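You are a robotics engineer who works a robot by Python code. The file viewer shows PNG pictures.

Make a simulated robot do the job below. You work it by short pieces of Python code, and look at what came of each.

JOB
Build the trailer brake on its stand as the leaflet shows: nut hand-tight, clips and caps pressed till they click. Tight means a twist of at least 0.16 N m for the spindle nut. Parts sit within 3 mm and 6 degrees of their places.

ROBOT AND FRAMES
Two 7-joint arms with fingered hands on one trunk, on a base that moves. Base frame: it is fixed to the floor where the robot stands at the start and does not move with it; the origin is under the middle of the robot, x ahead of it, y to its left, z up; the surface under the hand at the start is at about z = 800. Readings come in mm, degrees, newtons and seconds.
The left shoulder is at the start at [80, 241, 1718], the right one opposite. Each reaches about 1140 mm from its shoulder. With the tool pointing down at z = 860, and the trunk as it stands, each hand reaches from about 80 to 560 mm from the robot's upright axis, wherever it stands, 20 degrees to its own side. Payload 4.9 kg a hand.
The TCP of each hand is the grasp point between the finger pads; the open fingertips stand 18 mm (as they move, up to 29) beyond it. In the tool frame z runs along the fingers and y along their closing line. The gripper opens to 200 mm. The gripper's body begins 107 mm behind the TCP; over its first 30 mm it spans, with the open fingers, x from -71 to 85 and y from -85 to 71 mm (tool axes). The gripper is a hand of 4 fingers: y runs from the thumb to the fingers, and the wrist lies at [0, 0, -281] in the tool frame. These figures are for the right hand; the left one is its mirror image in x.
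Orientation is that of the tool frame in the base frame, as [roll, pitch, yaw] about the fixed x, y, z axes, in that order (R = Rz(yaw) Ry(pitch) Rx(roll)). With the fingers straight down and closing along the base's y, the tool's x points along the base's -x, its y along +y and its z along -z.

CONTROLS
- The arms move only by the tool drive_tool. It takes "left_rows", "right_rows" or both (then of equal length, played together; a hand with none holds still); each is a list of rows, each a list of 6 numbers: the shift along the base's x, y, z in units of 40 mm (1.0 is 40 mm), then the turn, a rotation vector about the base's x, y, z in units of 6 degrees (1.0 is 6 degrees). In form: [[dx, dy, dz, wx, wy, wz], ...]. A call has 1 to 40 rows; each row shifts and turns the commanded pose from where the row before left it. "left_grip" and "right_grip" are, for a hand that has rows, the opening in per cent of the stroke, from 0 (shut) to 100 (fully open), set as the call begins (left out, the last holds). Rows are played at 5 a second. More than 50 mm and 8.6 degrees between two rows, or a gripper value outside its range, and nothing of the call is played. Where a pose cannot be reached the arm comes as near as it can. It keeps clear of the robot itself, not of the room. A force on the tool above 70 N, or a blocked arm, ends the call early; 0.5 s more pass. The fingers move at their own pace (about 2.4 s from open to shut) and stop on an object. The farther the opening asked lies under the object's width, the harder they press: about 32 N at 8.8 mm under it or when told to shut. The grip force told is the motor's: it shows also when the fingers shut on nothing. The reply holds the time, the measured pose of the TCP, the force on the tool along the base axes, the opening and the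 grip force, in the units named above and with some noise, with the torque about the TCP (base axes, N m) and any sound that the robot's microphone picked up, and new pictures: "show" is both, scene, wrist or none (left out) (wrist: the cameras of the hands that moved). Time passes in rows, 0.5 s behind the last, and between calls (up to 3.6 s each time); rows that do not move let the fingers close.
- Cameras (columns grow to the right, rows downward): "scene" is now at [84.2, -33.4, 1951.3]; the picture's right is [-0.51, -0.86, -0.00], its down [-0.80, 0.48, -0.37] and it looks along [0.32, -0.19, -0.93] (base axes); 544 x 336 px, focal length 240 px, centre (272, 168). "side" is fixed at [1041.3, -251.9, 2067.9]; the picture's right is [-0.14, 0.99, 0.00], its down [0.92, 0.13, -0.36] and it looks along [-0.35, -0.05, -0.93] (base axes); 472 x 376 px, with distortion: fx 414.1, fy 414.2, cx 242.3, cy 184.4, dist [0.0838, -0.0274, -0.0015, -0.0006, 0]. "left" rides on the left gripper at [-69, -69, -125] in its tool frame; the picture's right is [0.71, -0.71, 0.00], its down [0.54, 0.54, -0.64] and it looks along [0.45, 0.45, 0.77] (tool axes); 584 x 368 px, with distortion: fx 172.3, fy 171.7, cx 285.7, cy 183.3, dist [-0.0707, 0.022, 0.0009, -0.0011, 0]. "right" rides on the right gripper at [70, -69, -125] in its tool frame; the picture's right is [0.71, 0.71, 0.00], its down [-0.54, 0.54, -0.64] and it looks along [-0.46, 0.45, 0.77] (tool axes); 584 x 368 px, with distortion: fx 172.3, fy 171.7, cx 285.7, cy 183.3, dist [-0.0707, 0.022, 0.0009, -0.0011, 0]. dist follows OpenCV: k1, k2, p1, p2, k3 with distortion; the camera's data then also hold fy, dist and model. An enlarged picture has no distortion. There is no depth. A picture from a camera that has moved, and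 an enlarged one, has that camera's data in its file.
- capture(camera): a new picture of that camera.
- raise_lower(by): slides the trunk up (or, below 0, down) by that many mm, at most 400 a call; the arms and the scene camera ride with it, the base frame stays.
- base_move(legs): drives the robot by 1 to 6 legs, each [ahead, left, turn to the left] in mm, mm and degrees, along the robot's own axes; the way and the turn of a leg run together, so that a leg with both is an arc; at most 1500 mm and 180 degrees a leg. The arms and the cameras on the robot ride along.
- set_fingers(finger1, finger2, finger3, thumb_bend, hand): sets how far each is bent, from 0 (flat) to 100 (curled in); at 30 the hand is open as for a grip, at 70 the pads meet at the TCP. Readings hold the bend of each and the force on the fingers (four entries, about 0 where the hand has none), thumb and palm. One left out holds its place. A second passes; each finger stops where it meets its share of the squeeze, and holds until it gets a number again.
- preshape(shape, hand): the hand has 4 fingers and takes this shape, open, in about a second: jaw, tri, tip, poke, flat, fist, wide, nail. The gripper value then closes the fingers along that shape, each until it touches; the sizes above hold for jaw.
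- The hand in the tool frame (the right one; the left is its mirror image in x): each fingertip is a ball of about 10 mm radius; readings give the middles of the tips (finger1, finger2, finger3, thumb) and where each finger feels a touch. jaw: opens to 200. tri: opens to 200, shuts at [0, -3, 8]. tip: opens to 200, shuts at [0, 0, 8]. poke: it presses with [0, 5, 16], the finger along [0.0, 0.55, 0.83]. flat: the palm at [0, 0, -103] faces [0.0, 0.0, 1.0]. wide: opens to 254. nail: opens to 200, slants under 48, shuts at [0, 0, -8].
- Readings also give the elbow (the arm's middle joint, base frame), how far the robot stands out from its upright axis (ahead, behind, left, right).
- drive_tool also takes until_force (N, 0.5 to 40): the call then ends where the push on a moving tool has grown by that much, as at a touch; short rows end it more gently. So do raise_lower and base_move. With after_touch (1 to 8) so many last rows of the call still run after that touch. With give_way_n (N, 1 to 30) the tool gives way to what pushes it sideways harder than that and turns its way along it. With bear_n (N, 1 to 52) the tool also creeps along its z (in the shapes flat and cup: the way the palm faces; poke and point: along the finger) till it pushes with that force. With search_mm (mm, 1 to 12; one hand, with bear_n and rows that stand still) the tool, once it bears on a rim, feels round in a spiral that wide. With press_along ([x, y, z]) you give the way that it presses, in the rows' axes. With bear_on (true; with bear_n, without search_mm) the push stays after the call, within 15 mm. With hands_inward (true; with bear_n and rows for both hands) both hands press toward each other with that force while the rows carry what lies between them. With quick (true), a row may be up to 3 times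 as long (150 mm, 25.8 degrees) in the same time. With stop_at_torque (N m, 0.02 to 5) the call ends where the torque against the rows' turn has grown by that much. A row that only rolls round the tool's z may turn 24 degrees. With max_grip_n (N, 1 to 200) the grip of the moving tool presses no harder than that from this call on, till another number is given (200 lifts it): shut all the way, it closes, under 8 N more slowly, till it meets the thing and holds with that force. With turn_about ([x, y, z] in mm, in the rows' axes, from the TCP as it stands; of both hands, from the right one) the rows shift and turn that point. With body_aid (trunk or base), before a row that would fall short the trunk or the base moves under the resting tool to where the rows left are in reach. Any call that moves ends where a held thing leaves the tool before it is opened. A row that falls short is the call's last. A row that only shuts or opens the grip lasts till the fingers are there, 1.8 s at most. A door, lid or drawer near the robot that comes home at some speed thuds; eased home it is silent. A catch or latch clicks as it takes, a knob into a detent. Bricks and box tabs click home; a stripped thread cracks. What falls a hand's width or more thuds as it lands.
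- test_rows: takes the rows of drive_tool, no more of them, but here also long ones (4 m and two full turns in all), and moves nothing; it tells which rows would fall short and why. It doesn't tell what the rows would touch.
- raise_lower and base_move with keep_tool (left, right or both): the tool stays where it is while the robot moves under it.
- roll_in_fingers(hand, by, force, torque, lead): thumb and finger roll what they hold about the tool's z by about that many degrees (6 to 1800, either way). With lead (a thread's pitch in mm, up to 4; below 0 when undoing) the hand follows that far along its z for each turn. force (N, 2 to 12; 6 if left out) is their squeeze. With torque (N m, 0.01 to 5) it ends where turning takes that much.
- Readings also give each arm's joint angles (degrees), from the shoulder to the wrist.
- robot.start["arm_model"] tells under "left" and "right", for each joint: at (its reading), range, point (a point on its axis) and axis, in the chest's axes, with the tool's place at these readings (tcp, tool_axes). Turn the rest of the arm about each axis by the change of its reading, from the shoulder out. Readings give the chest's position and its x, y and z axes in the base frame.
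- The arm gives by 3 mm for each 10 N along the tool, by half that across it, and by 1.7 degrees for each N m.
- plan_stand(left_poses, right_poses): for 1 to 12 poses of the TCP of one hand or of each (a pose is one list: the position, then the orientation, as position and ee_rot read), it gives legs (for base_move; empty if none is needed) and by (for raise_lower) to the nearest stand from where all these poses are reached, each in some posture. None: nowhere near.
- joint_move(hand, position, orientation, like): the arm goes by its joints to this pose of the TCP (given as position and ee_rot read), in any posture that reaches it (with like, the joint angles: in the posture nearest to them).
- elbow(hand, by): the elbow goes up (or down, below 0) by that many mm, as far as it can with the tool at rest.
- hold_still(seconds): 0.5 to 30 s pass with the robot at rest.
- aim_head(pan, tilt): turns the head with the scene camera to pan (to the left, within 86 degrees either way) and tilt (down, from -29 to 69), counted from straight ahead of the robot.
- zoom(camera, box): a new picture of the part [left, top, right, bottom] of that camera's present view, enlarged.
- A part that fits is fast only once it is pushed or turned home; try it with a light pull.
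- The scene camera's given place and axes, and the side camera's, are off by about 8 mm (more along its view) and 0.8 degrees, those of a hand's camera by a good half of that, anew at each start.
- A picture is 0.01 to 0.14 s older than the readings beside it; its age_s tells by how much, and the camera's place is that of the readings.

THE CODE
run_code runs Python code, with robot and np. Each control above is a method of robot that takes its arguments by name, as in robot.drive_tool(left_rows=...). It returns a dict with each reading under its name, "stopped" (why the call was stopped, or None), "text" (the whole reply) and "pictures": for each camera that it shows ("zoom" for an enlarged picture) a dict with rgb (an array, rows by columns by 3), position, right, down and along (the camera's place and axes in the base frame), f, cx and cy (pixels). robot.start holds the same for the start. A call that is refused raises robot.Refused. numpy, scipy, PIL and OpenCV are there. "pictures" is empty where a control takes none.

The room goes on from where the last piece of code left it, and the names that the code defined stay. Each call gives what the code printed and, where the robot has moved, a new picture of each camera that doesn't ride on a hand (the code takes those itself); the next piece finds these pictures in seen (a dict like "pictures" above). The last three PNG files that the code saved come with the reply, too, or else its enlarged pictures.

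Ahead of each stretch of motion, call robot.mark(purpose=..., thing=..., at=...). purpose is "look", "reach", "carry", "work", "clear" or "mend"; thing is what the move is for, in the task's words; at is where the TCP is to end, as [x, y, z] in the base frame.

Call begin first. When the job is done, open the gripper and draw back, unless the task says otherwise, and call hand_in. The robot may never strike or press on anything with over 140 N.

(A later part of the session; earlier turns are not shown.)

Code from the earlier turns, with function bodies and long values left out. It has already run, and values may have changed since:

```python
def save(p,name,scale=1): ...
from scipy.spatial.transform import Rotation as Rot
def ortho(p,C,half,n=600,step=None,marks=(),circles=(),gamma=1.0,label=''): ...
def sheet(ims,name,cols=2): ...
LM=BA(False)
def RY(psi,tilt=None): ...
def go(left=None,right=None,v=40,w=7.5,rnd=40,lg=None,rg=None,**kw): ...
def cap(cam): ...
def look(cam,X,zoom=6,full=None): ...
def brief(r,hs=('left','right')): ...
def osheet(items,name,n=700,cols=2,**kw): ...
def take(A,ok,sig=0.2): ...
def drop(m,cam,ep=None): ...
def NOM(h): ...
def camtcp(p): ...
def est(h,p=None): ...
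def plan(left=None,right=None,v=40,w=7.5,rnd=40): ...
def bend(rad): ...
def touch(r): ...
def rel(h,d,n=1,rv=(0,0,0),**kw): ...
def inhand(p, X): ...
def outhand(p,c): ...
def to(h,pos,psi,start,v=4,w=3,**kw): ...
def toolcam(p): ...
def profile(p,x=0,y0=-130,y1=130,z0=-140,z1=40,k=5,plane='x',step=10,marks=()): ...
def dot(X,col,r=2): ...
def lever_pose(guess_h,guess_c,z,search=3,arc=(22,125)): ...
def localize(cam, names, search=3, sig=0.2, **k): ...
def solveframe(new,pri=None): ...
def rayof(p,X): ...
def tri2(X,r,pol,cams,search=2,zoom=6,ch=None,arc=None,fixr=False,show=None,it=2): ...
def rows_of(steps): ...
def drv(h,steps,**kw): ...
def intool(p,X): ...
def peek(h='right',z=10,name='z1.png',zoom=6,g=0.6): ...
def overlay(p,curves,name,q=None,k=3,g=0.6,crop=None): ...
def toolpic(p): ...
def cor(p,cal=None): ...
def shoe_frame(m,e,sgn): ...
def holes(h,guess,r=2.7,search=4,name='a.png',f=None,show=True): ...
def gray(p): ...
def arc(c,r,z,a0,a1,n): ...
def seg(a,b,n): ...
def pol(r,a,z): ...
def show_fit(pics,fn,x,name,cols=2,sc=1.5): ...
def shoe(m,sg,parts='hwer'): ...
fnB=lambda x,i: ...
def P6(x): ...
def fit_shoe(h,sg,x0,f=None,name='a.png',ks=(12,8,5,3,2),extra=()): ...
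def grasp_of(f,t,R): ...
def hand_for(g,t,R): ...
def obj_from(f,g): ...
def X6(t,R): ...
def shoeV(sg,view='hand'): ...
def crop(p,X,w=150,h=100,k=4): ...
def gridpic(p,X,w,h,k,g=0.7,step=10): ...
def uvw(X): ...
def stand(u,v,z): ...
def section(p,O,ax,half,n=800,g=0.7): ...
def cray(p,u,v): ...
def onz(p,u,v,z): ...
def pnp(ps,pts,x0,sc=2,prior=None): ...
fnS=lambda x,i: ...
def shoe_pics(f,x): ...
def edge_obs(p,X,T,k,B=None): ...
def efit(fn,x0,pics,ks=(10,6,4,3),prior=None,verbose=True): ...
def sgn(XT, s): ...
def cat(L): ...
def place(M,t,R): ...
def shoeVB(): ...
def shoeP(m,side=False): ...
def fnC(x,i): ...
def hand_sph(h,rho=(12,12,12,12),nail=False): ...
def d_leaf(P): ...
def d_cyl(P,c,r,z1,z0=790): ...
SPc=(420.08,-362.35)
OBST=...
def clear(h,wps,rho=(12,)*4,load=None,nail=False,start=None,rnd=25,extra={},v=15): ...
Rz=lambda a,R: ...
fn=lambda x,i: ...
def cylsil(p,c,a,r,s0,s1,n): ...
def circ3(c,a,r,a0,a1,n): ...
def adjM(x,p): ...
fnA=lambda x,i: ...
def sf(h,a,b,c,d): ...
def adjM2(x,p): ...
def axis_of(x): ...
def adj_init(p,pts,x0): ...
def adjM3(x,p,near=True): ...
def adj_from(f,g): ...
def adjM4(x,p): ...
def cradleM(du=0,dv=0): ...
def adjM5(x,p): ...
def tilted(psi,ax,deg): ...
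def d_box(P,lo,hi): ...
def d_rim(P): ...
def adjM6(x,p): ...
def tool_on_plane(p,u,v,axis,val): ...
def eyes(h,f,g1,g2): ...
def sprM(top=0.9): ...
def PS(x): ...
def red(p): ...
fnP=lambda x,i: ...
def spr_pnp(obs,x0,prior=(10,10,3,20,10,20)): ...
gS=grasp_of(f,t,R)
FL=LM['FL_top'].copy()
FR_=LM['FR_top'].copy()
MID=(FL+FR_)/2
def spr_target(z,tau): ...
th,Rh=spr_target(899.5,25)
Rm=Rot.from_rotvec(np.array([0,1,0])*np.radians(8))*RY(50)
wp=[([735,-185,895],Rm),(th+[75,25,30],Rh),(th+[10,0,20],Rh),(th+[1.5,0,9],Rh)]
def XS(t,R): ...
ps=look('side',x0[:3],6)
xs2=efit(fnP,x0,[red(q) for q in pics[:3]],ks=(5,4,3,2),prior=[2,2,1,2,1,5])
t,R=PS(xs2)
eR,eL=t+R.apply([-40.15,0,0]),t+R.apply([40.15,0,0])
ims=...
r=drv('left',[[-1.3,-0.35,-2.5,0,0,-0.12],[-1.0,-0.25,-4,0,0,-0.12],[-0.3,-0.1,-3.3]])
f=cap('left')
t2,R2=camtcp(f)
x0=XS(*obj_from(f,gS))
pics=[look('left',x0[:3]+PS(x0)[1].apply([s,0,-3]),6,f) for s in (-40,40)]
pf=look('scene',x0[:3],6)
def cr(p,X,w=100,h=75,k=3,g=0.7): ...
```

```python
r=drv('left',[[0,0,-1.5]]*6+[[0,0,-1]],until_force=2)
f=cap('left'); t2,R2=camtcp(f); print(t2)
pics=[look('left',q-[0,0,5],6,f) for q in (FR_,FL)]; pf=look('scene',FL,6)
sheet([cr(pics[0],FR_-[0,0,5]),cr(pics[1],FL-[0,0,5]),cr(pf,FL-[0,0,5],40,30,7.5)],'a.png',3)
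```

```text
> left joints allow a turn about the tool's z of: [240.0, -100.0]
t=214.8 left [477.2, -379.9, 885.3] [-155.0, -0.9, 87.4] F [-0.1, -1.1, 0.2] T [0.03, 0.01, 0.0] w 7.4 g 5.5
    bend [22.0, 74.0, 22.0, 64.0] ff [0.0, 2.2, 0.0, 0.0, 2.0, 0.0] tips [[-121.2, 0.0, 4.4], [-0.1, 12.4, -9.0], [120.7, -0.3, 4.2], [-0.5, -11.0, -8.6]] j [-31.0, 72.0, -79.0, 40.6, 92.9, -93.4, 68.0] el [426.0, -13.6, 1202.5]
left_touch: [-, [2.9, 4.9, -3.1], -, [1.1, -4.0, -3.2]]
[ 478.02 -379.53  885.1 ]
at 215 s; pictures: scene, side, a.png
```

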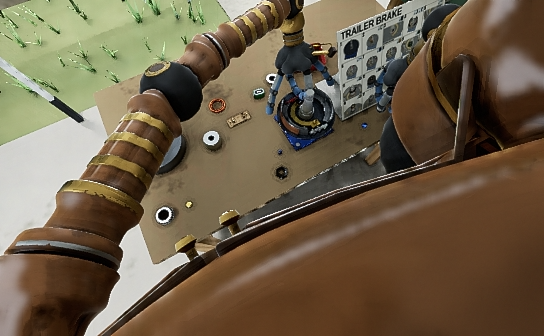

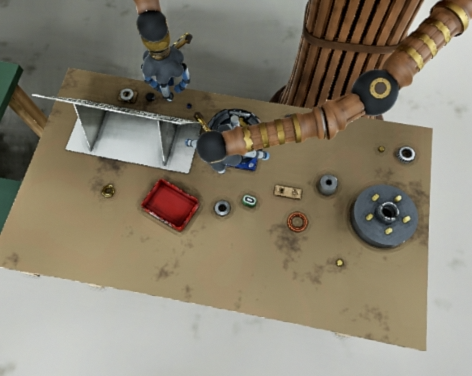

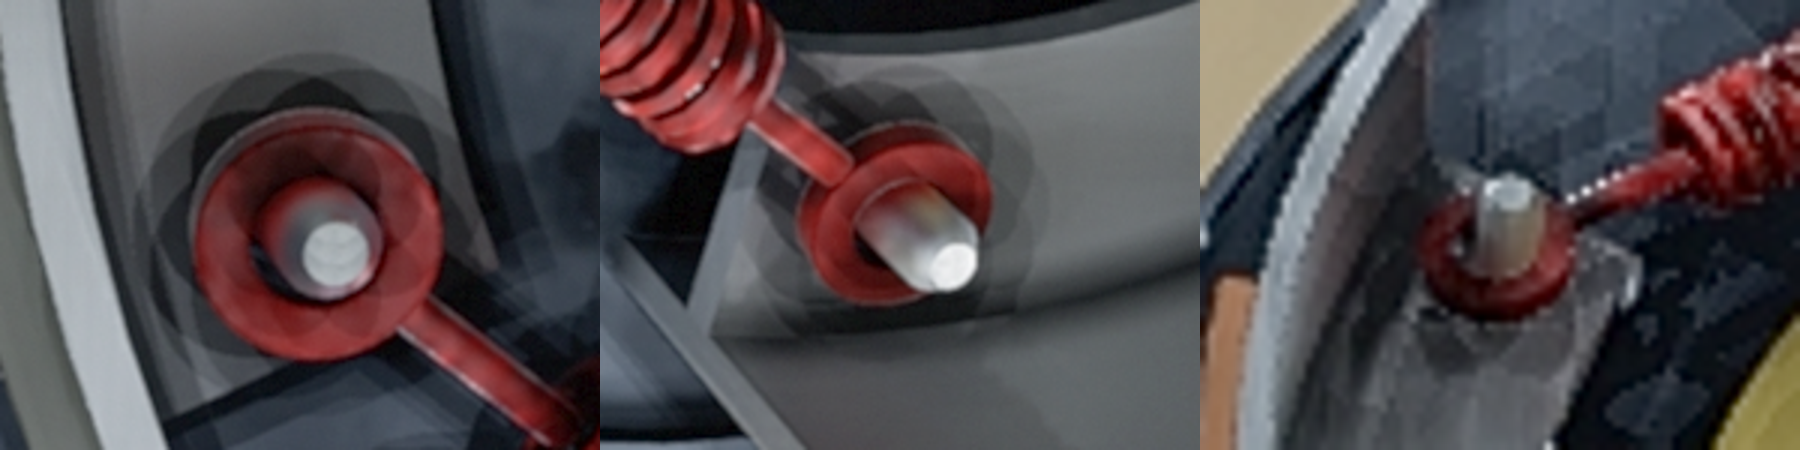

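```python
HL=LM['HL_top'].copy(); HR=LM['HR_top'].copy()
def mind(h,t,R,rho,nail=True,obs=None):
    H=hand_sph(h,rho,nail); P=t+R.apply(H[:,:3]); return {o:round(float((fn_(P)-H[:,3]).min()),1) for o,fn_ in (obs or OBST).items()}
for nm,h,pin,base in (('HL','left',HL,87.7),('HR','right',HR,87.7)):
    for th_ in (-30,-26,-22,-18):
        for idle in (122,146):
            print(nm,th_,idle,mind(h,np.r_[pin[:2],903.0],RY(base+th_),(idle,15,idle,15)))
B1=LM['blue1'].copy(); B2=LM['blue2'].copy()
p1=look('side',B1,6); p2=look('scene',B1,6); p3=look('right',B2,6); p4=look('side',B2,6)
osheet([(p1,np.r_[B1[:2],814.5],14),(p2,np.r_[B1[:2],814.5],14),(p3,np.r_[B2[:2],814.5],14),(p4,np.r_[B2[:2],814.5],14)],'a.png',n=450,gamma=0.7)
```

```text
HL -30 122 {'leaf': 98.7, 'spindle': 10.7, 'shoes': -1.6, 'pins': 4.1}
HL -30 146 {'leaf': 90.9, 'spindle': 11.1, 'shoes': -1.6, 'pins': 4.1}
HL -26 122 {'leaf': 92.3, 'spindle': 6.3, 'shoes': -1.4, 'pins': 4.1}
HL -26 146 {'leaf': 82.2, 'spindle': 6.6, 'shoes': -1.4, 'pins': 4.1}
HL -22 122 {'leaf': 86.5, 'spindle': 2.1, 'shoes': -1.2, 'pins': 4.1}
HL -22 146 {'leaf': 74.0, 'spindle': 2.3, 'shoes': -1.2, 'pins': 4.1}
HL -18 122 {'leaf': 81.5, 'spindle': -2.7, 'shoes': -0.8, 'pins': 4.1}
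HL -18 146 {'leaf': 66.5, 'spindle': -1.7, 'shoes': -0.8, 'pins': 4.1}
HR -30 122 {'leaf': 15.1, 'spindle': 11.4, 'shoes': -1.7, 'pins': -1.6}
HR -30 146 {'leaf': 15.1, 'spindle': 11.7, 'shoes': -1.7, 'pins': 3.6}
HR -26 122 {'leaf': 19.0, 'spindle': 6.9, 'shoes': -1.5, 'pins': -1.7}
HR -26 146 {'leaf': 19.0, 'spindle': 7.2, 'shoes': -1.5, 'pins': 3.6}
HR -22 122 {'leaf': 23.0, 'spindle': 2.7, 'shoes': -1.3, 'pins': 3.1}
HR -22 146 {'leaf': 23.0, 'spindle': 2.9, 'shoes': -1.3, 'pins': 3.6}
HR -18 122 {'leaf': 19.6, 'spindle': -2.1, 'shoes': -0.9, 'pins': 3.6}
HR -18 146 {'leaf': 25.7, 'spindle': -1.1, 'shoes': -0.9, 'pins': 3.6}
at 215 s; pictures: a.png
```

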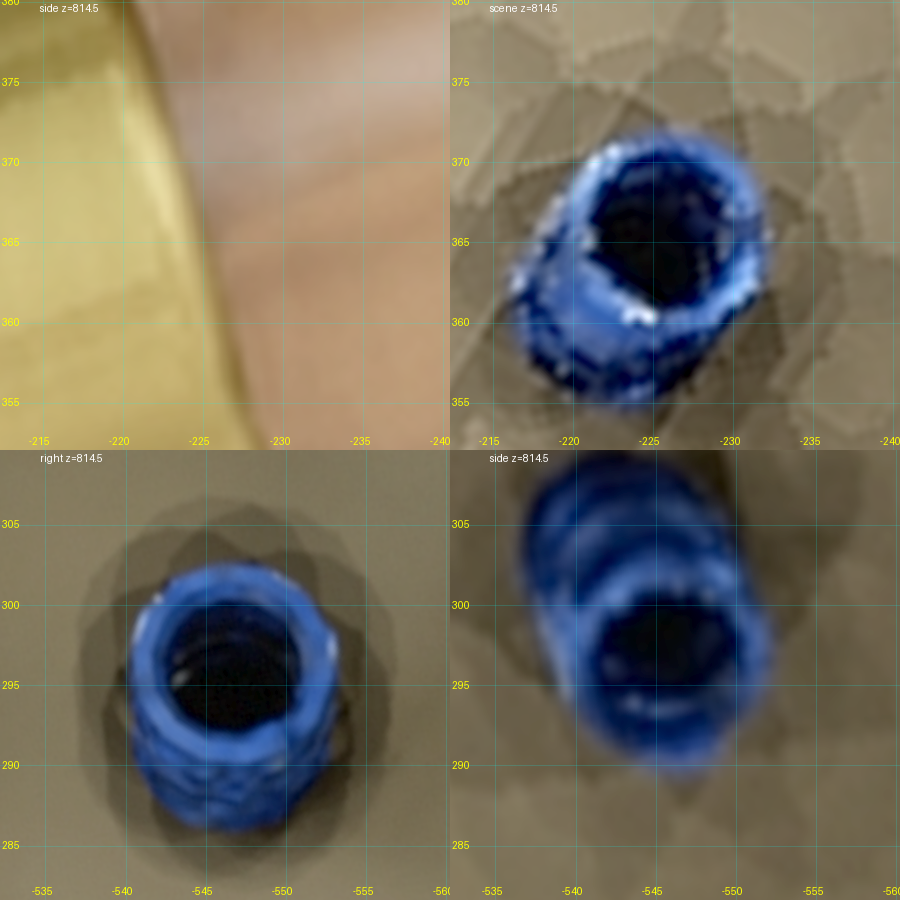

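```python
cur=est('left')
Rm=Rot.from_rotvec(np.array([0,1,0])*np.radians(12))*RY(80)
wp=[(cur[0]+[19,0,41],cur[1]),([528,-305,947],Rm),([500,-215,945],RY(66.6))]
clear('left',wp,rho=(146,17.5,146,17.5),nail=True,start=cur,rnd=20)
clear('left',[([366,-226,925],RY(66.6))],rho=(110,)*4,start=(np.array([500,-215,945.]),RY(66.6)))
clear('left',[([365.5,-224.5,820],RY(66.6))],rho=(18.5,)*4,start=(np.array([365.5,-224.5,925.]),RY(66.6)),extra={'plate':lambda P:d_cyl(P,SPc,99.5,871.5,864),'nut':lambda P:d_cyl(P,(300,-191),21,813)})
robot.mark(purpose='clear',thing='red return spring',at=[500,-215,945])
r=drv('left',[[0,0,0],[0.5,0,0]],left_grip=7.5,max_grip_n=200)
f=cap('left'); pics=[look('left',q-[0,0,8],6,f) for q in (FR_,FL)]
sheet([cr(pics[0],FR_-[0,0,8],150,110,2),cr(pics[1],FL-[0,0,8],150,110,2)],'a.png',2)
```

```text
('hand', 'leaf') 26.4 tcp [ 478. -380.  885.] pt [ -74.  -73. -135.]
('hand', 'spindle') -3.8 tcp [ 478. -380.  885.] pt [  0. -72. -52.]
('hand', 'shoes') 12.5 tcp [ 478. -380.  885.] pt [ 0. 18. -8.]
('hand', 'pins') 2.9 tcp [ 478. -380.  885.] pt [  0. -18.  -8.]
('hand', 'leaf') 164.5 tcp [ 447. -219.  937.] pt [-110.    0.    8.]
('hand', 'spindle') 16.3 tcp [ 460. -218.  939.] pt [-110.    0.    8.]
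('hand', 'shoes') 8.5 tcp [ 392. -224.  929.] pt [-110.    0.    8.]
('hand', 'pins') 28.2 tcp [ 460. -218.  939.] pt [-110.    0.    8.]
('hand', 'leaf') 205.2 tcp [ 366. -224.  820.] pt [-60.   0. -50.]
('hand', 'spindle') 73.3 tcp [ 366. -224.  820.] pt [ -34.   29. -117.]
('hand', 'shoes') 11.6 tcp [ 366. -224.  820.] pt [  0.  57. -84.]
('hand', 'pins') 26.8 tcp [ 366. -224.  820.] pt [  0.  57. -84.]
('hand', 'plate') 1.7 tcp [ 366. -224.  820.] pt [  0.  60. -50.]
('hand', 'nut') 18.3 tcp [ 366. -224.  820.] pt [  0. -27.  -8.]
  > left joints allow a turn about the tool's z of: [240.0, -100.0]
t=216.0 left [479.6, -380.4, 885.3] [-154.7, -1.1, 87.7] F [3.2, -1.5, -0.5] T [0.13, 0.2, 0.12] w 15.1 g 0.1
    bend [13.0, 73.0, 13.0, 62.0] ff [0.0, 0.0, 0.0, 0.1, 3.8, 0.0] tips [[-135.5, -0.6, -3.6], [-0.6, 16.3, -8.6], [134.2, -0.1, -4.2], [-0.2, -16.8, -8.9]] j [-31.2, 72.1, -78.9, 39.8, 93.1, -93.6, 67.7] el [426.2, -14.9, 1204.3]
left_touch: [-, -, -, [7.2, -77.1, -42.0]]
at 216 s; pictures: scene, side, a.png
```

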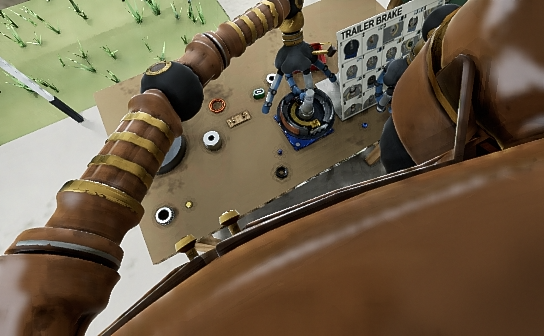

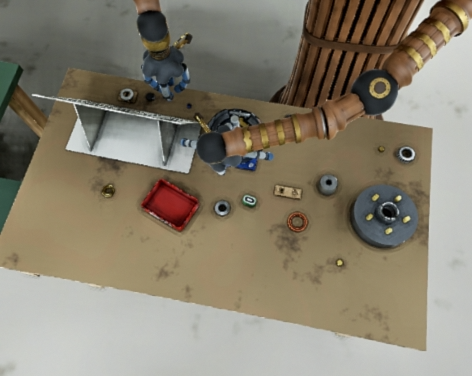

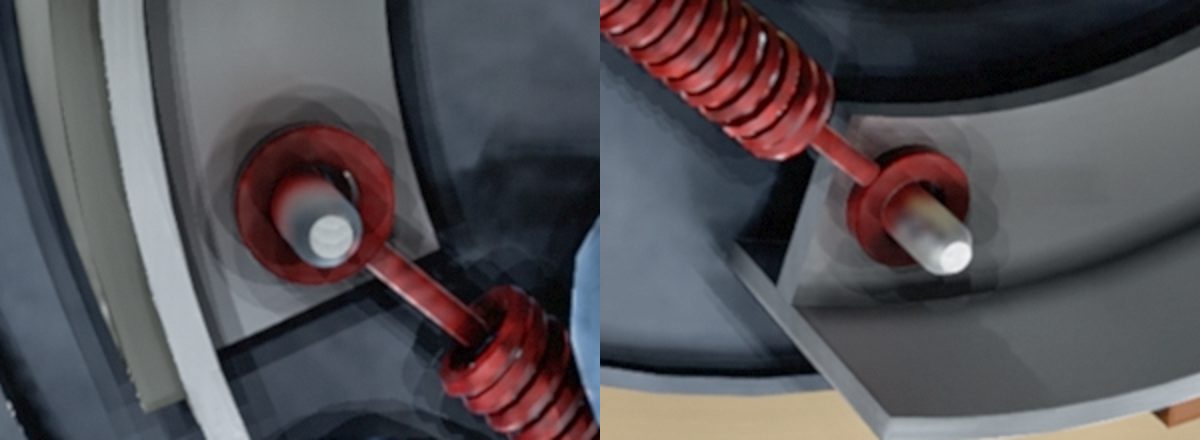

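```python
cur=est('left')
wp=[(cur[0]+[19,0,41],cur[1]),([528,-305,947],Rm),([500,-215,945],RY(66.6))]
r=go(left=wp,rnd=20,v=30)
r=brief(robot.preshape(shape='jaw',hand='left'),['left'])
robot.mark(purpose='reach',thing='blue hold-down springs',at=[366,-226,820])
a=plan(left=[([365,-223,922],RY(66.6))],right=[([296.3,-546.4,850],RY(145))],v=18,w=6)
r=brief(robot.drive_tool(**a,left_grip=8.5,right_grip=9.5))
ps=look('side',MID,6); pf=look('scene',MID,6)
pics=[red(ps),red(pf)]
xs3=efit(fnP,np.r_[MID[:2],883.5,87.6,0,0],pics,ks=(4,3,2),prior=[1,1,1,1,1,5]); save(ps,'a.png',2)
fl=cap('left'); fr=cap('right'); print(camtcp(fl)[0],camtcp(fr)[0])
B1=np.array([366,-226,813.7]); B2=np.array([296.3,-546.4,813.7])
p1=look('left',B1,6,fl); p3=look('right',B2,6,fr); p2=look('side',B1,6); p4=look('scene',B1,6)
osheet([(p1,B1,14),(p2,B1,14),(p4,B1,14),(p3,B2,14)],'b.png',n=450,gamma=0.7,circles=[(B1,6.1),(B2,6.1)])
```

```text
> left joints allow a turn about the tool's z of: [240.0, -110.0]
t=218.5 left [500.8, -216.5, 946.3] [179.4, -0.3, 66.3] F [-0.1, -0.1, 0.5] T [0.0, -0.06, 0.0] w 14.6 g 0.1
    bend [0.0, 72.0, 0.0, 62.0] ff [0.0, 0.1, 0.0, 0.0, 0.0, 0.1] tips [[-146.0, 0.4, -13.2], [0.8, 17.3, -8.1], [143.1, -0.4, -10.2], [0.1, -16.9, -8.1]] j [0.1, 76.1, -90.3, 98.4, 75.5, -91.7, 74.5] el [515.8, 197.2, 1222.6]
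t=219.4 left [501.2, -216.8, 946.1] [179.5, -0.3, 66.4] F [-0.1, 0.0, 0.6] T [-0.01, 0.02, 0.0] w 189.2 g 0.1
    bend [29.0, 31.0, 29.0, 32.0] ff [0.0, 0.1, 0.0, 0.0, 0.0, 0.1] tips [[-111.5, -0.4, 7.9], [-0.3, 107.7, 9.3], [112.1, -0.2, 7.8], [0.0, -106.8, 9.0]] j [0.0, 76.1, -90.3, 98.2, 75.6, -91.8, 74.4] el [515.8, 200.3, 1222.4]
  > left joints allow a turn about the tool's z of: [260.0, -90.0]
  > right joints allow a turn about the tool's z of: [190.0, -160.0]
t=222.0 left [366.0, -221.8, 923.2] [179.9, 0.0, 66.4] F [0.1, 0.4, 0.0] T [0.01, -0.01, -0.01] w 48.5 g 0.1
    bend [62.0, 61.0, 62.0, 58.0] ff [0.1, 0.0, 0.0, 0.0, 0.0, 0.0] tips [[-29.5, 0.2, 9.2], [0.7, 31.1, 9.5], [31.1, 0.0, 8.7], [-0.1, -39.1, 7.7]] j [-3.7, 71.9, -93.3, 111.0, 71.7, -93.3, 91.1] el [498.0, 171.3, 1190.8]
t=222.0 right [295.3, -546.2, 848.7] [179.8, -0.2, 145.0] F [-0.3, 0.1, 0.0] T [0.01, -0.04, 0.03] w 19.3 g 0.1
    bend [66.0, 66.0, 66.0, 66.0] ff [0.0, 0.1, 0.0, 0.0, 0.1, 0.1] tips [[19.2, 0.3, 7.6], [0.2, 19.0, 7.6], [-18.7, 0.0, 7.6], [-0.2, -19.2, 7.8]] j [99.5, 106.0, -135.5, 132.5, 69.1, -46.1, -20.4] el [34.2, -678.3, 1426.0]
efit [ 478.87 -364.25  883.55   88.01    1.65    6.68] med px 0.41 n 129
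[ 363.71 -221.52  922.39] [ 296.07 -544.24  851.78]
at 223 s; pictures: scene, side, a.png, b.png
```

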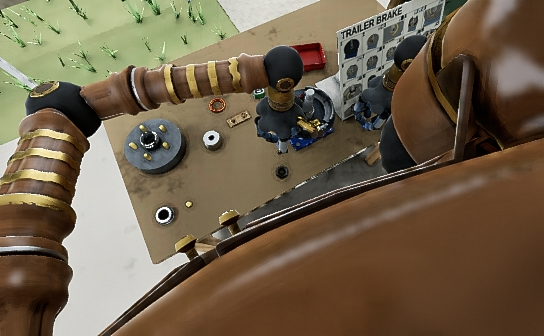

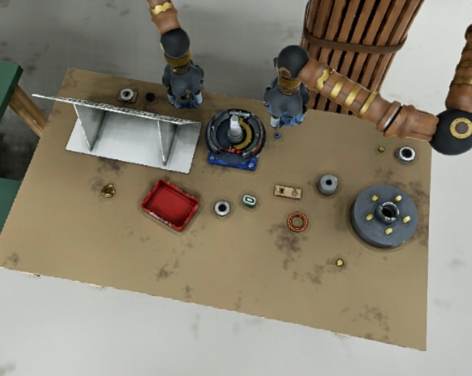

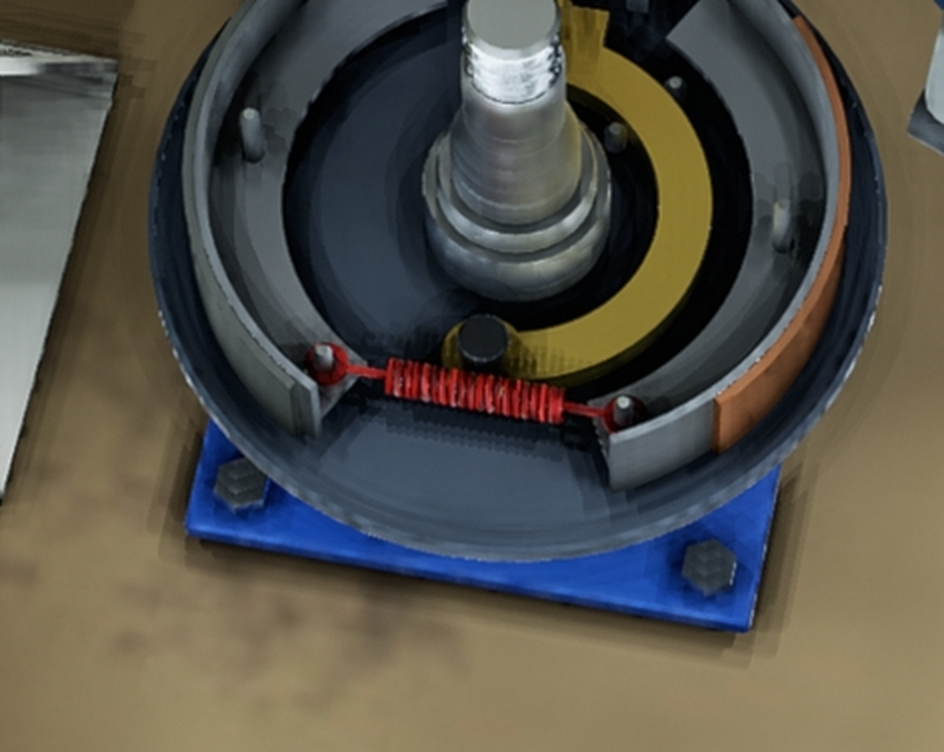

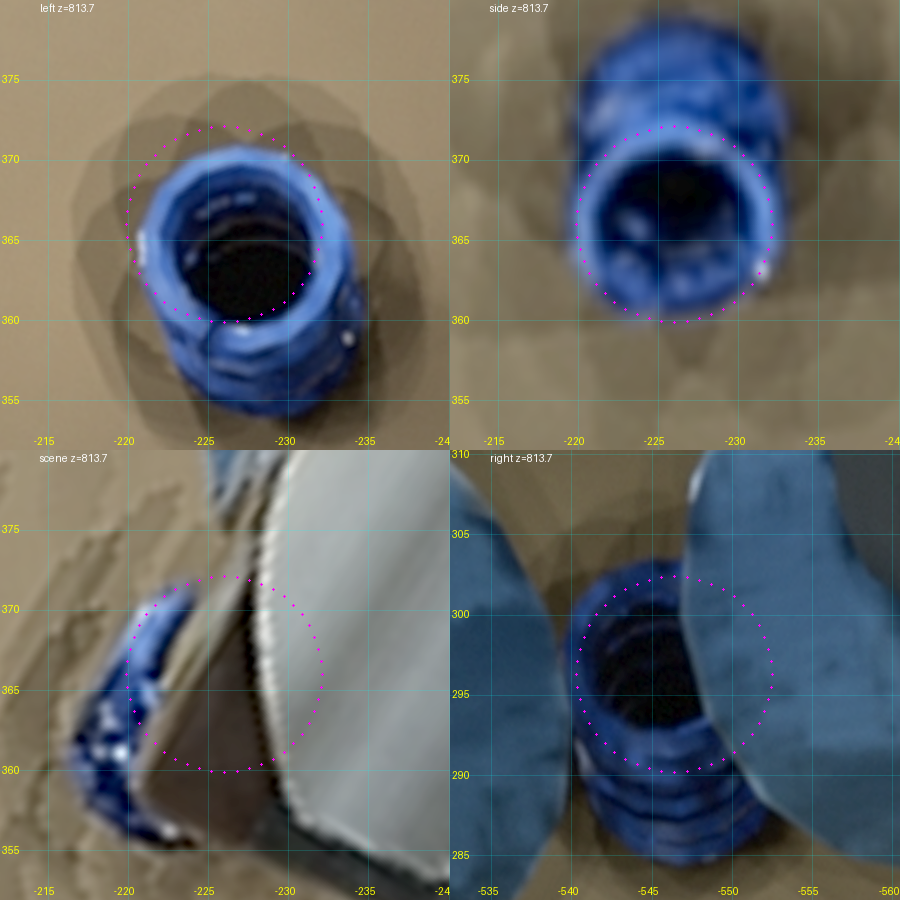

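```python
L=[[0.1,-0.8,-8],[0.1,-1,-18],[0.1,-1,-22],[0.1,-0.8,-20],[0,-0.6,-12],[0,-0.4,-7],[0,-0.3,-4]]
Rr=[[0.2,-0.5,-1],[0.2,-0.5,-2],[0.1,-0.4,-3],[0,0,-4],[0,0,-4],[0,0,-3],[0,0,-2]]
r=brief(robot.drive_tool(left_rows=rows_of(L),right_rows=rows_of(Rr)))
fl=cap('left'); fr=cap('right'); print(camtcp(fl)[0],camtcp(fr)[0])
p1=look('left',B1,6,fl); p3=look('right',B2,6,fr); p2=look('side',B1,6)
sheet([cr(p1,B1,200,150,1.5,0.8),cr(p3,B2,200,150,1.5,0.8)],'a.png',2); save(p2,'b.png',2)
osheet([(p1,B1,14),(p3,B2,14)],'c.png',n=450,gamma=0.7,circles=[(B1,6.1),(B2,6.1)])
```

```text
> left joints allow a turn about the tool's z of: [270.0, -100.0]
  > right joints allow a turn about the tool's z of: [190.0, -160.0]
t=224.6 left [364.5, -225.9, 829.8] [180.0, 0.0, 66.4] F [0.0, 0.5, 0.1] T [-0.01, 0.02, -0.01] w 16.8 g 0.0
    bend [67.0, 67.0, 67.0, 66.0] ff [0.0, 0.0, 0.0, 0.0, 0.1, 0.0] tips [[-18.3, -0.4, 7.8], [-0.2, 17.6, 7.9], [18.0, 0.0, 7.3], [0.1, -18.4, 7.8]] j [-4.2, 66.6, -99.9, 105.2, 64.7, -87.2, 88.5] el [484.2, 172.4, 1149.9]
t=224.6 right [295.5, -547.9, 833.0] [179.8, -0.2, 144.9] F [-0.4, 0.1, 0.2] T [0.0, 0.04, -0.03] w 19.3 g 0.1
    bend [66.0, 66.0, 66.0, 66.0] ff [0.0, 0.0, 0.1, 0.1, 0.1, 0.1] tips [[19.2, 0.3, 7.6], [0.2, 19.0, 7.6], [-18.7, 0.0, 7.6], [-0.2, -19.2, 7.8]] j [98.8, 104.2, -136.9, 131.0, 67.4, -45.8, -19.8] el [39.7, -682.6, 1413.1]
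[ 363.17 -226.41  829.22] [ 296.32 -546.56  832.05]
at 225 s; pictures: scene, side, a.png, b.png, c.png
```

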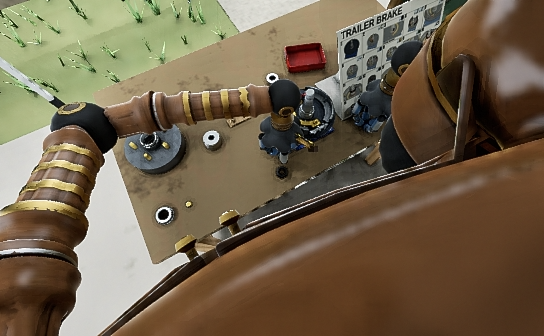

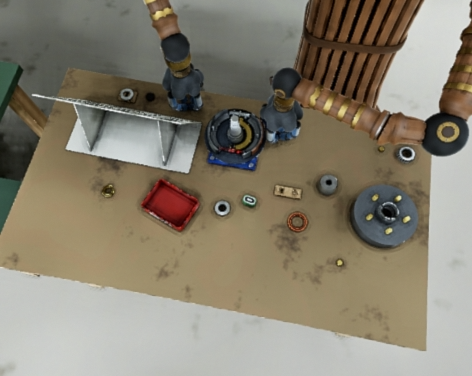

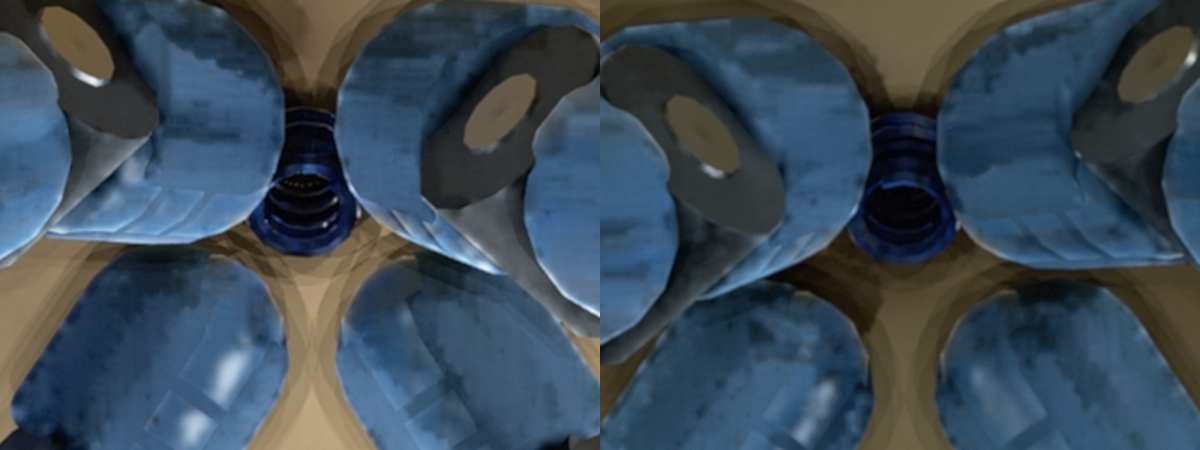

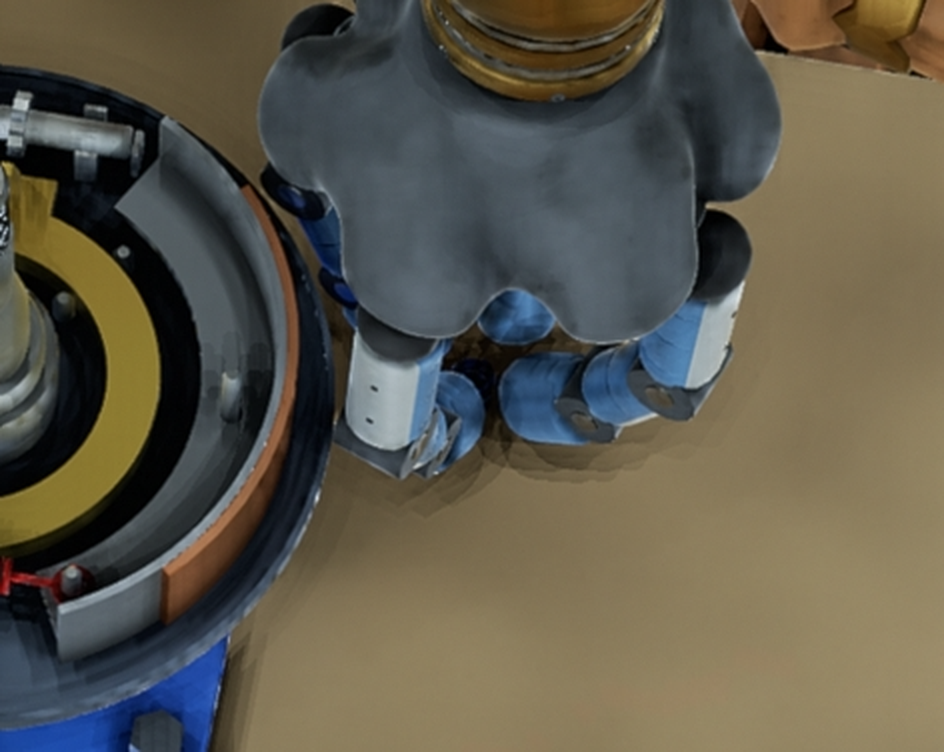

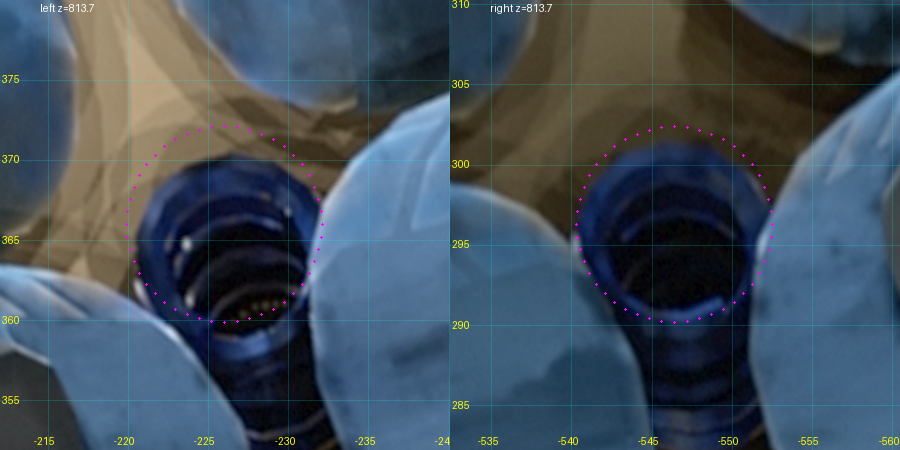

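```python
r=drv('left',[[0.2,-0.1,-2.5],[0,0,-2.5],[0,0,-2],[0,0,-1],[0,0,-1],[0,0,-0.8],[0,0,-0.8],[0,0,-0.8],[0,0,0.4]],until_force=2,after_touch=1)
r=drv('left',[[0,0,0]]*3,left_grip=0,max_grip_n=6)
fl=cap('left'); print(camtcp(fl)[0]); p1=look('left',B1,6,fl); cr(p1,B1,250,170,2,0.7).save('a.png')
```

```text
> left joints allow a turn about the tool's z of: [270.0, -110.0]
t=226.5 left [365.8, -227.6, 819.8] [180.0, 0.1, 66.4] F [-0.5, 0.3, -0.4] T [0.01, -0.01, -0.03] w 16.8 g 0.0
    bend [67.0, 67.0, 67.0, 66.0] ff [0.1, 0.0, 0.1, 0.0, 0.0, 0.0] tips [[-18.3, -0.4, 7.8], [-0.2, 17.6, 7.9], [18.0, 0.0, 7.3], [0.1, -18.4, 7.8]] j [-4.3, 66.6, -100.8, 104.5, 64.5, -86.0, 88.3] el [486.4, 167.8, 1146.0]
  > left joints allow a turn about the tool's z of: [270.0, -110.0]
t=227.5 left [365.8, -227.5, 819.8] [180.0, 0.1, 66.4] F [0.3, -0.8, 0.7] T [0.01, 0.02, 0.0] w 9.5 g 5.8
    bend [68.0, 69.0, 68.0, 68.0] ff [5.6, 4.8, 5.6, 0.0, 4.4, 0.0] tips [[-14.5, -1.0, 7.8], [-0.5, 14.3, 7.0], [13.7, -1.7, 8.5], [-0.1, -13.8, 8.3]] j [-4.3, 66.6, -100.8, 104.5, 64.5, -86.0, 88.3] el [486.4, 167.8, 1146.0]
left_touch: [[-6.0, 0.1, 9.7], [-0.2, 6.9, 7.9], [6.9, -0.2, 8.1], [-0.1, -6.5, 6.6]]
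[ 365.37 -227.71  819.54]
at 228 s; pictures: scene, side, a.png
```

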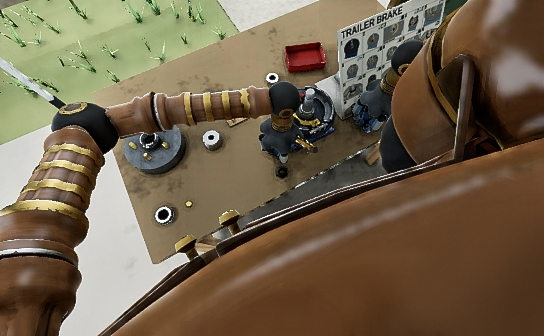

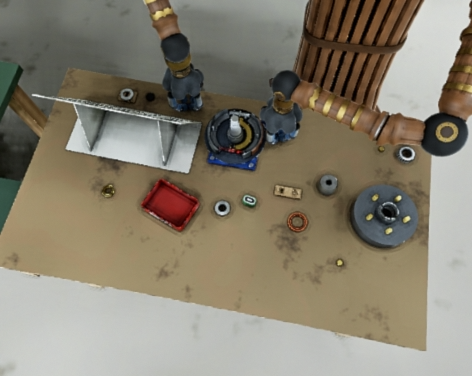

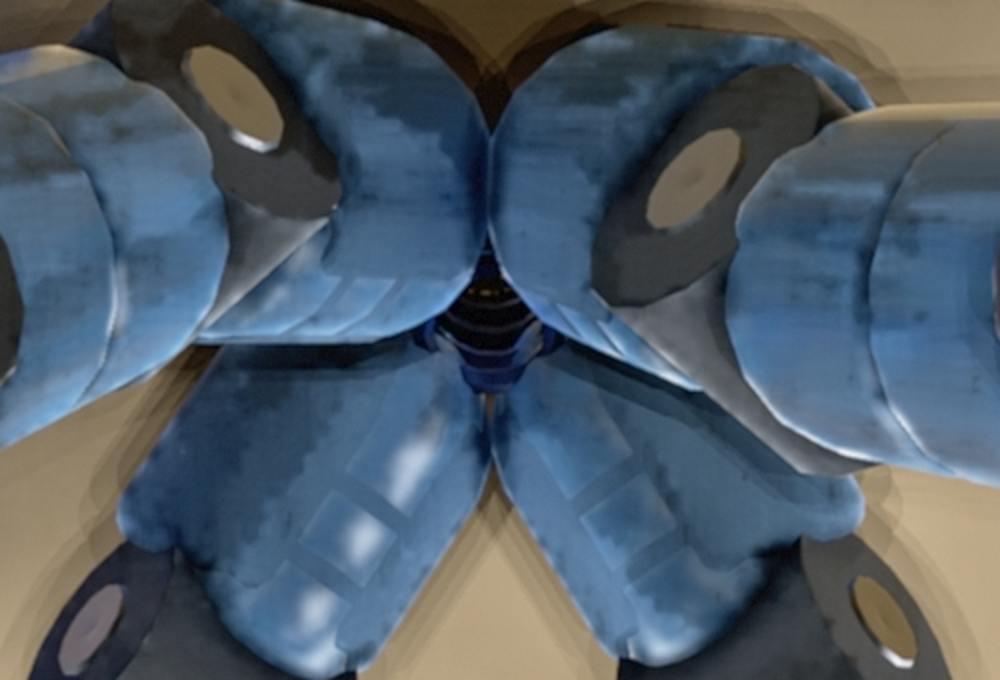

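```python
robot.mark(purpose='carry',thing='left blue hold-down spring',at=[423.4,-290.7,921])
cur=est('left',fl)
wp=[(cur[0]+[-3,5,60],cur[1]),([385,-245,945],RY(56)),([HL[0],HL[1],940],RY(42.7))]
clear('left',wp,rho=(14,)*4,start=cur,rnd=25,extra={'plate':lambda P:d_cyl(P,SPc,99.5,871.5,864)})
r=go(left=wp,rnd=25,v=26); touch(r)
fl=cap('left'); t2,R2=camtcp(fl); print(t2)
p1=look('left',HL-[0,0,8],6,fl); cr(p1,HL-[0,0,8],250,170,2,0.7).save('a.png')
sheet([ortho(p1,HL,10,450,circles=[(HL,1.65),(np.r_[HL[:2],882.4],2.9)],gamma=0.6),ortho(p1,np.r_[HL[:2],882.4],10,450,circles=[(HL,1.65),(np.r_[HL[:2],882.4],2.9)],gamma=0.6)],'b.png',2)
ps=look('side',HL,6); save(ps,'c.png',2)
```

```text
('hand', 'leaf') 151.3 tcp [ 423. -291.  940.] pt [  0.  56. -61.]
('hand', 'spindle') 24.9 tcp [ 423. -291.  940.] pt [-51.   0. -44.]
('hand', 'shoes') 9.2 tcp [ 366. -228.  820.] pt [  0.  55. -84.]
('hand', 'pins') 19.3 tcp [ 416. -282.  941.] pt [ 0. 14.  8.]
('hand', 'plate') 0.0 tcp [ 366. -228.  820.] pt [  0.  56. -50.]
  > left joints allow a turn about the tool's z of: [230.0, -120.0]
t=229.9 left [423.3, -289.8, 940.9] [-179.8, -0.3, 42.9] F [-0.6, 0.3, 0.1] T [0.03, 0.04, 0.0] w 11.2 g 5.9
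    bend [69.0, 69.0, 69.0, 68.0] ff [5.6, 5.0, 5.5, 0.1, 5.1, 0.0] tips [[-14.5, -1.0, 7.8], [-0.5, 14.3, 7.0], [13.9, -0.2, 7.3], [-0.5, -13.3, 7.1]] j [-10.9, 76.7, -91.1, 95.4, 76.5, -90.5, 59.3] el [498.3, 121.5, 1230.6]
left_touch: [[-5.9, -0.1, 7.7], [0.1, 7.1, 6.9], [5.5, -1.4, 8.8], [0.3, -5.5, 7.6]]
[ 422.35 -289.21  939.75]
at 230 s; pictures: scene, side, a.png, b.png, c.png
```

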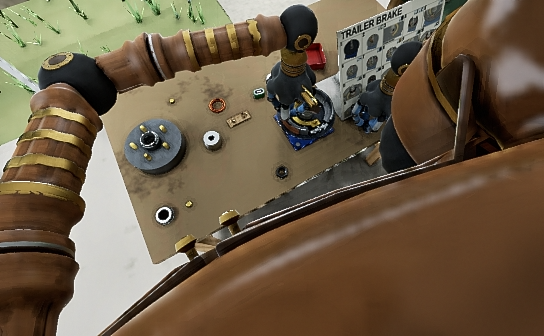

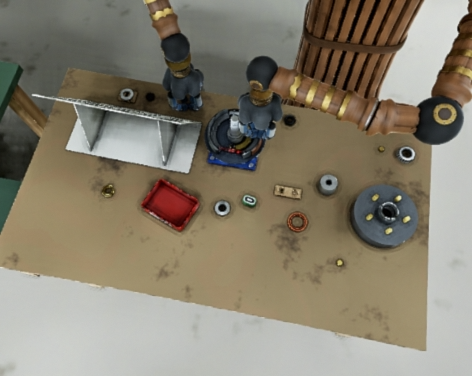

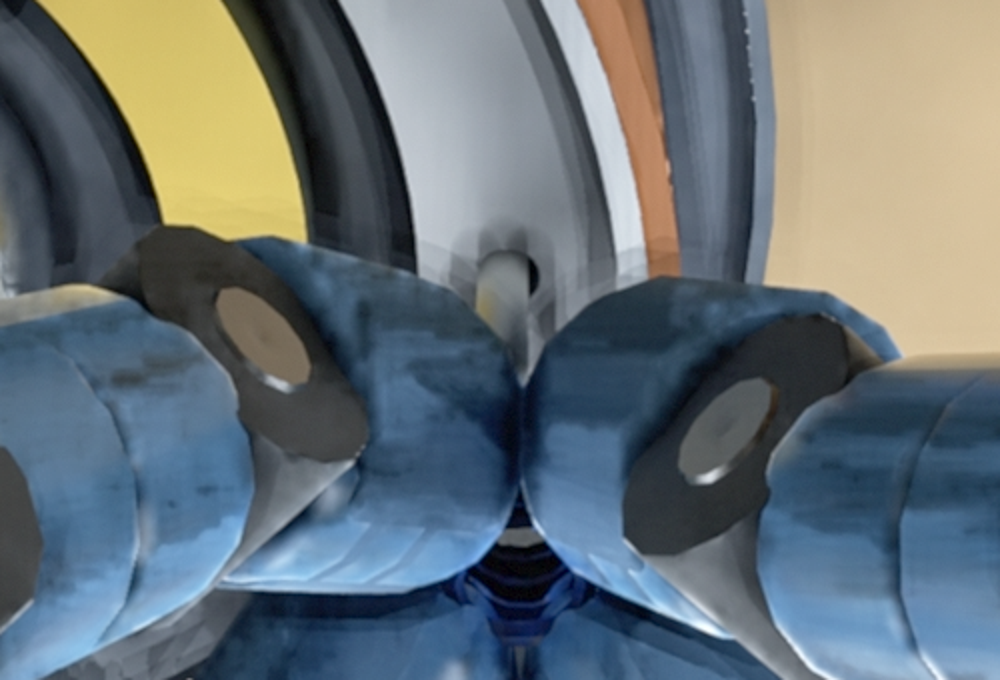

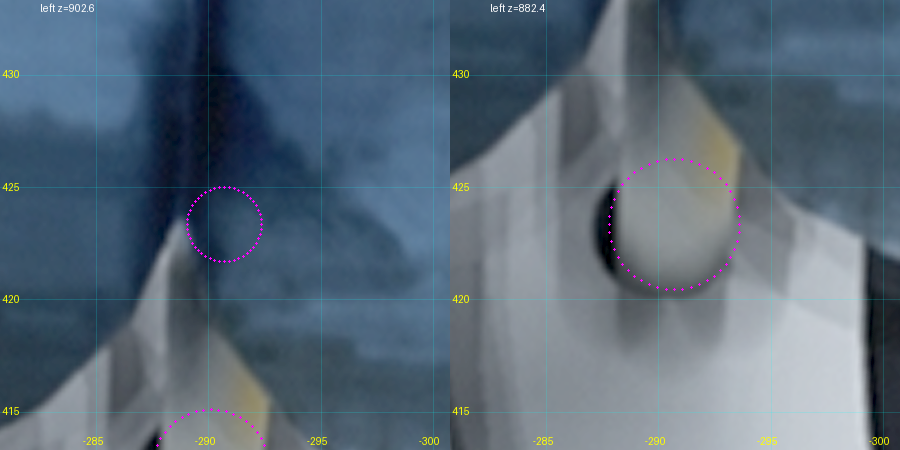

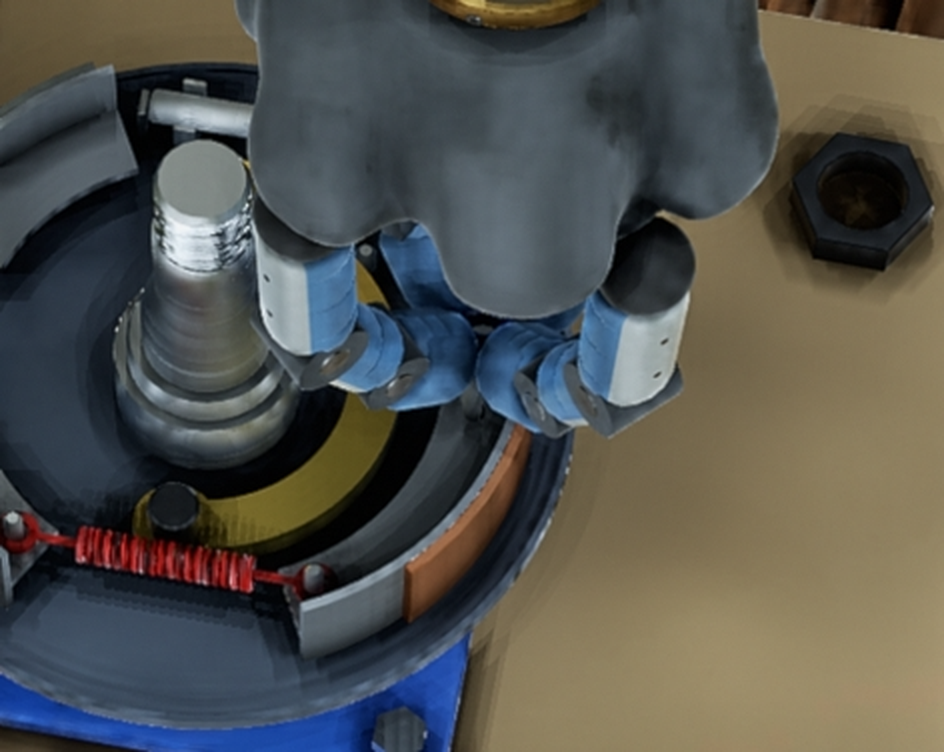

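```python
r=drv('left',[[0.3,-0.7,-3],[0.3,-0.7,-4.5],[0,0,-4.5],[0,0,-3.5],[0,0,-2],[0,0,-1.5],[0,0,-1],[0,0,-1],[0,0,-1]],until_force=2.5)
fl=cap('left'); t2,R2=camtcp(fl); print(t2)
p1=look('left',HL,6,fl); cr(p1,HL,250,170,2,0.6).save('a.png')
sheet([ortho(p1,HL,10,450,circles=[(HL,1.65)],gamma=0.5),ortho(p1,np.r_[HL[:2],882.4],10,450,circles=[(np.r_[HL[:2],882.4],2.5)],gamma=0.6)],'b.png',2)
```

```text
STOPPED: stopped in row 9 (left hand): the force on the tool changed by as much as was asked; the commanded pose now lies on the row's line, as far along as the tool got
  > left joints allow a turn about the tool's z of: [230.0, -120.0]
  > stopped in row 9 (left hand): the force on the tool changed by as much as was asked; the commanded pose now lies on the row's line, as far along as the tool got
t=232.2 left [423.0, -292.4, 921.4] [-180.0, -0.3, 42.5] F [-0.2, -1.5, -0.1] T [0.0, -0.01, -0.02] w 11.1 g 6.1
    bend [69.0, 68.0, 69.0, 68.0] ff [4.8, 4.6, 5.6, 0.0, 5.5, 0.0] tips [[-14.5, -1.0, 7.8], [-0.2, 14.4, 7.0], [13.5, -0.7, 7.9], [-0.5, -13.3, 7.1]] j [-11.2, 75.3, -91.9, 94.4, 75.0, -89.5, 58.4] el [496.0, 116.7, 1218.9]
left_touch: [[-6.1, 0.5, 7.5], [0.8, 7.0, 7.7], [6.8, -0.6, 9.8], [-0.1, -5.6, 7.1]]
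[ 422.33 -291.73  920.51]
at 232 s; pictures: scene, side, a.png, b.png
```

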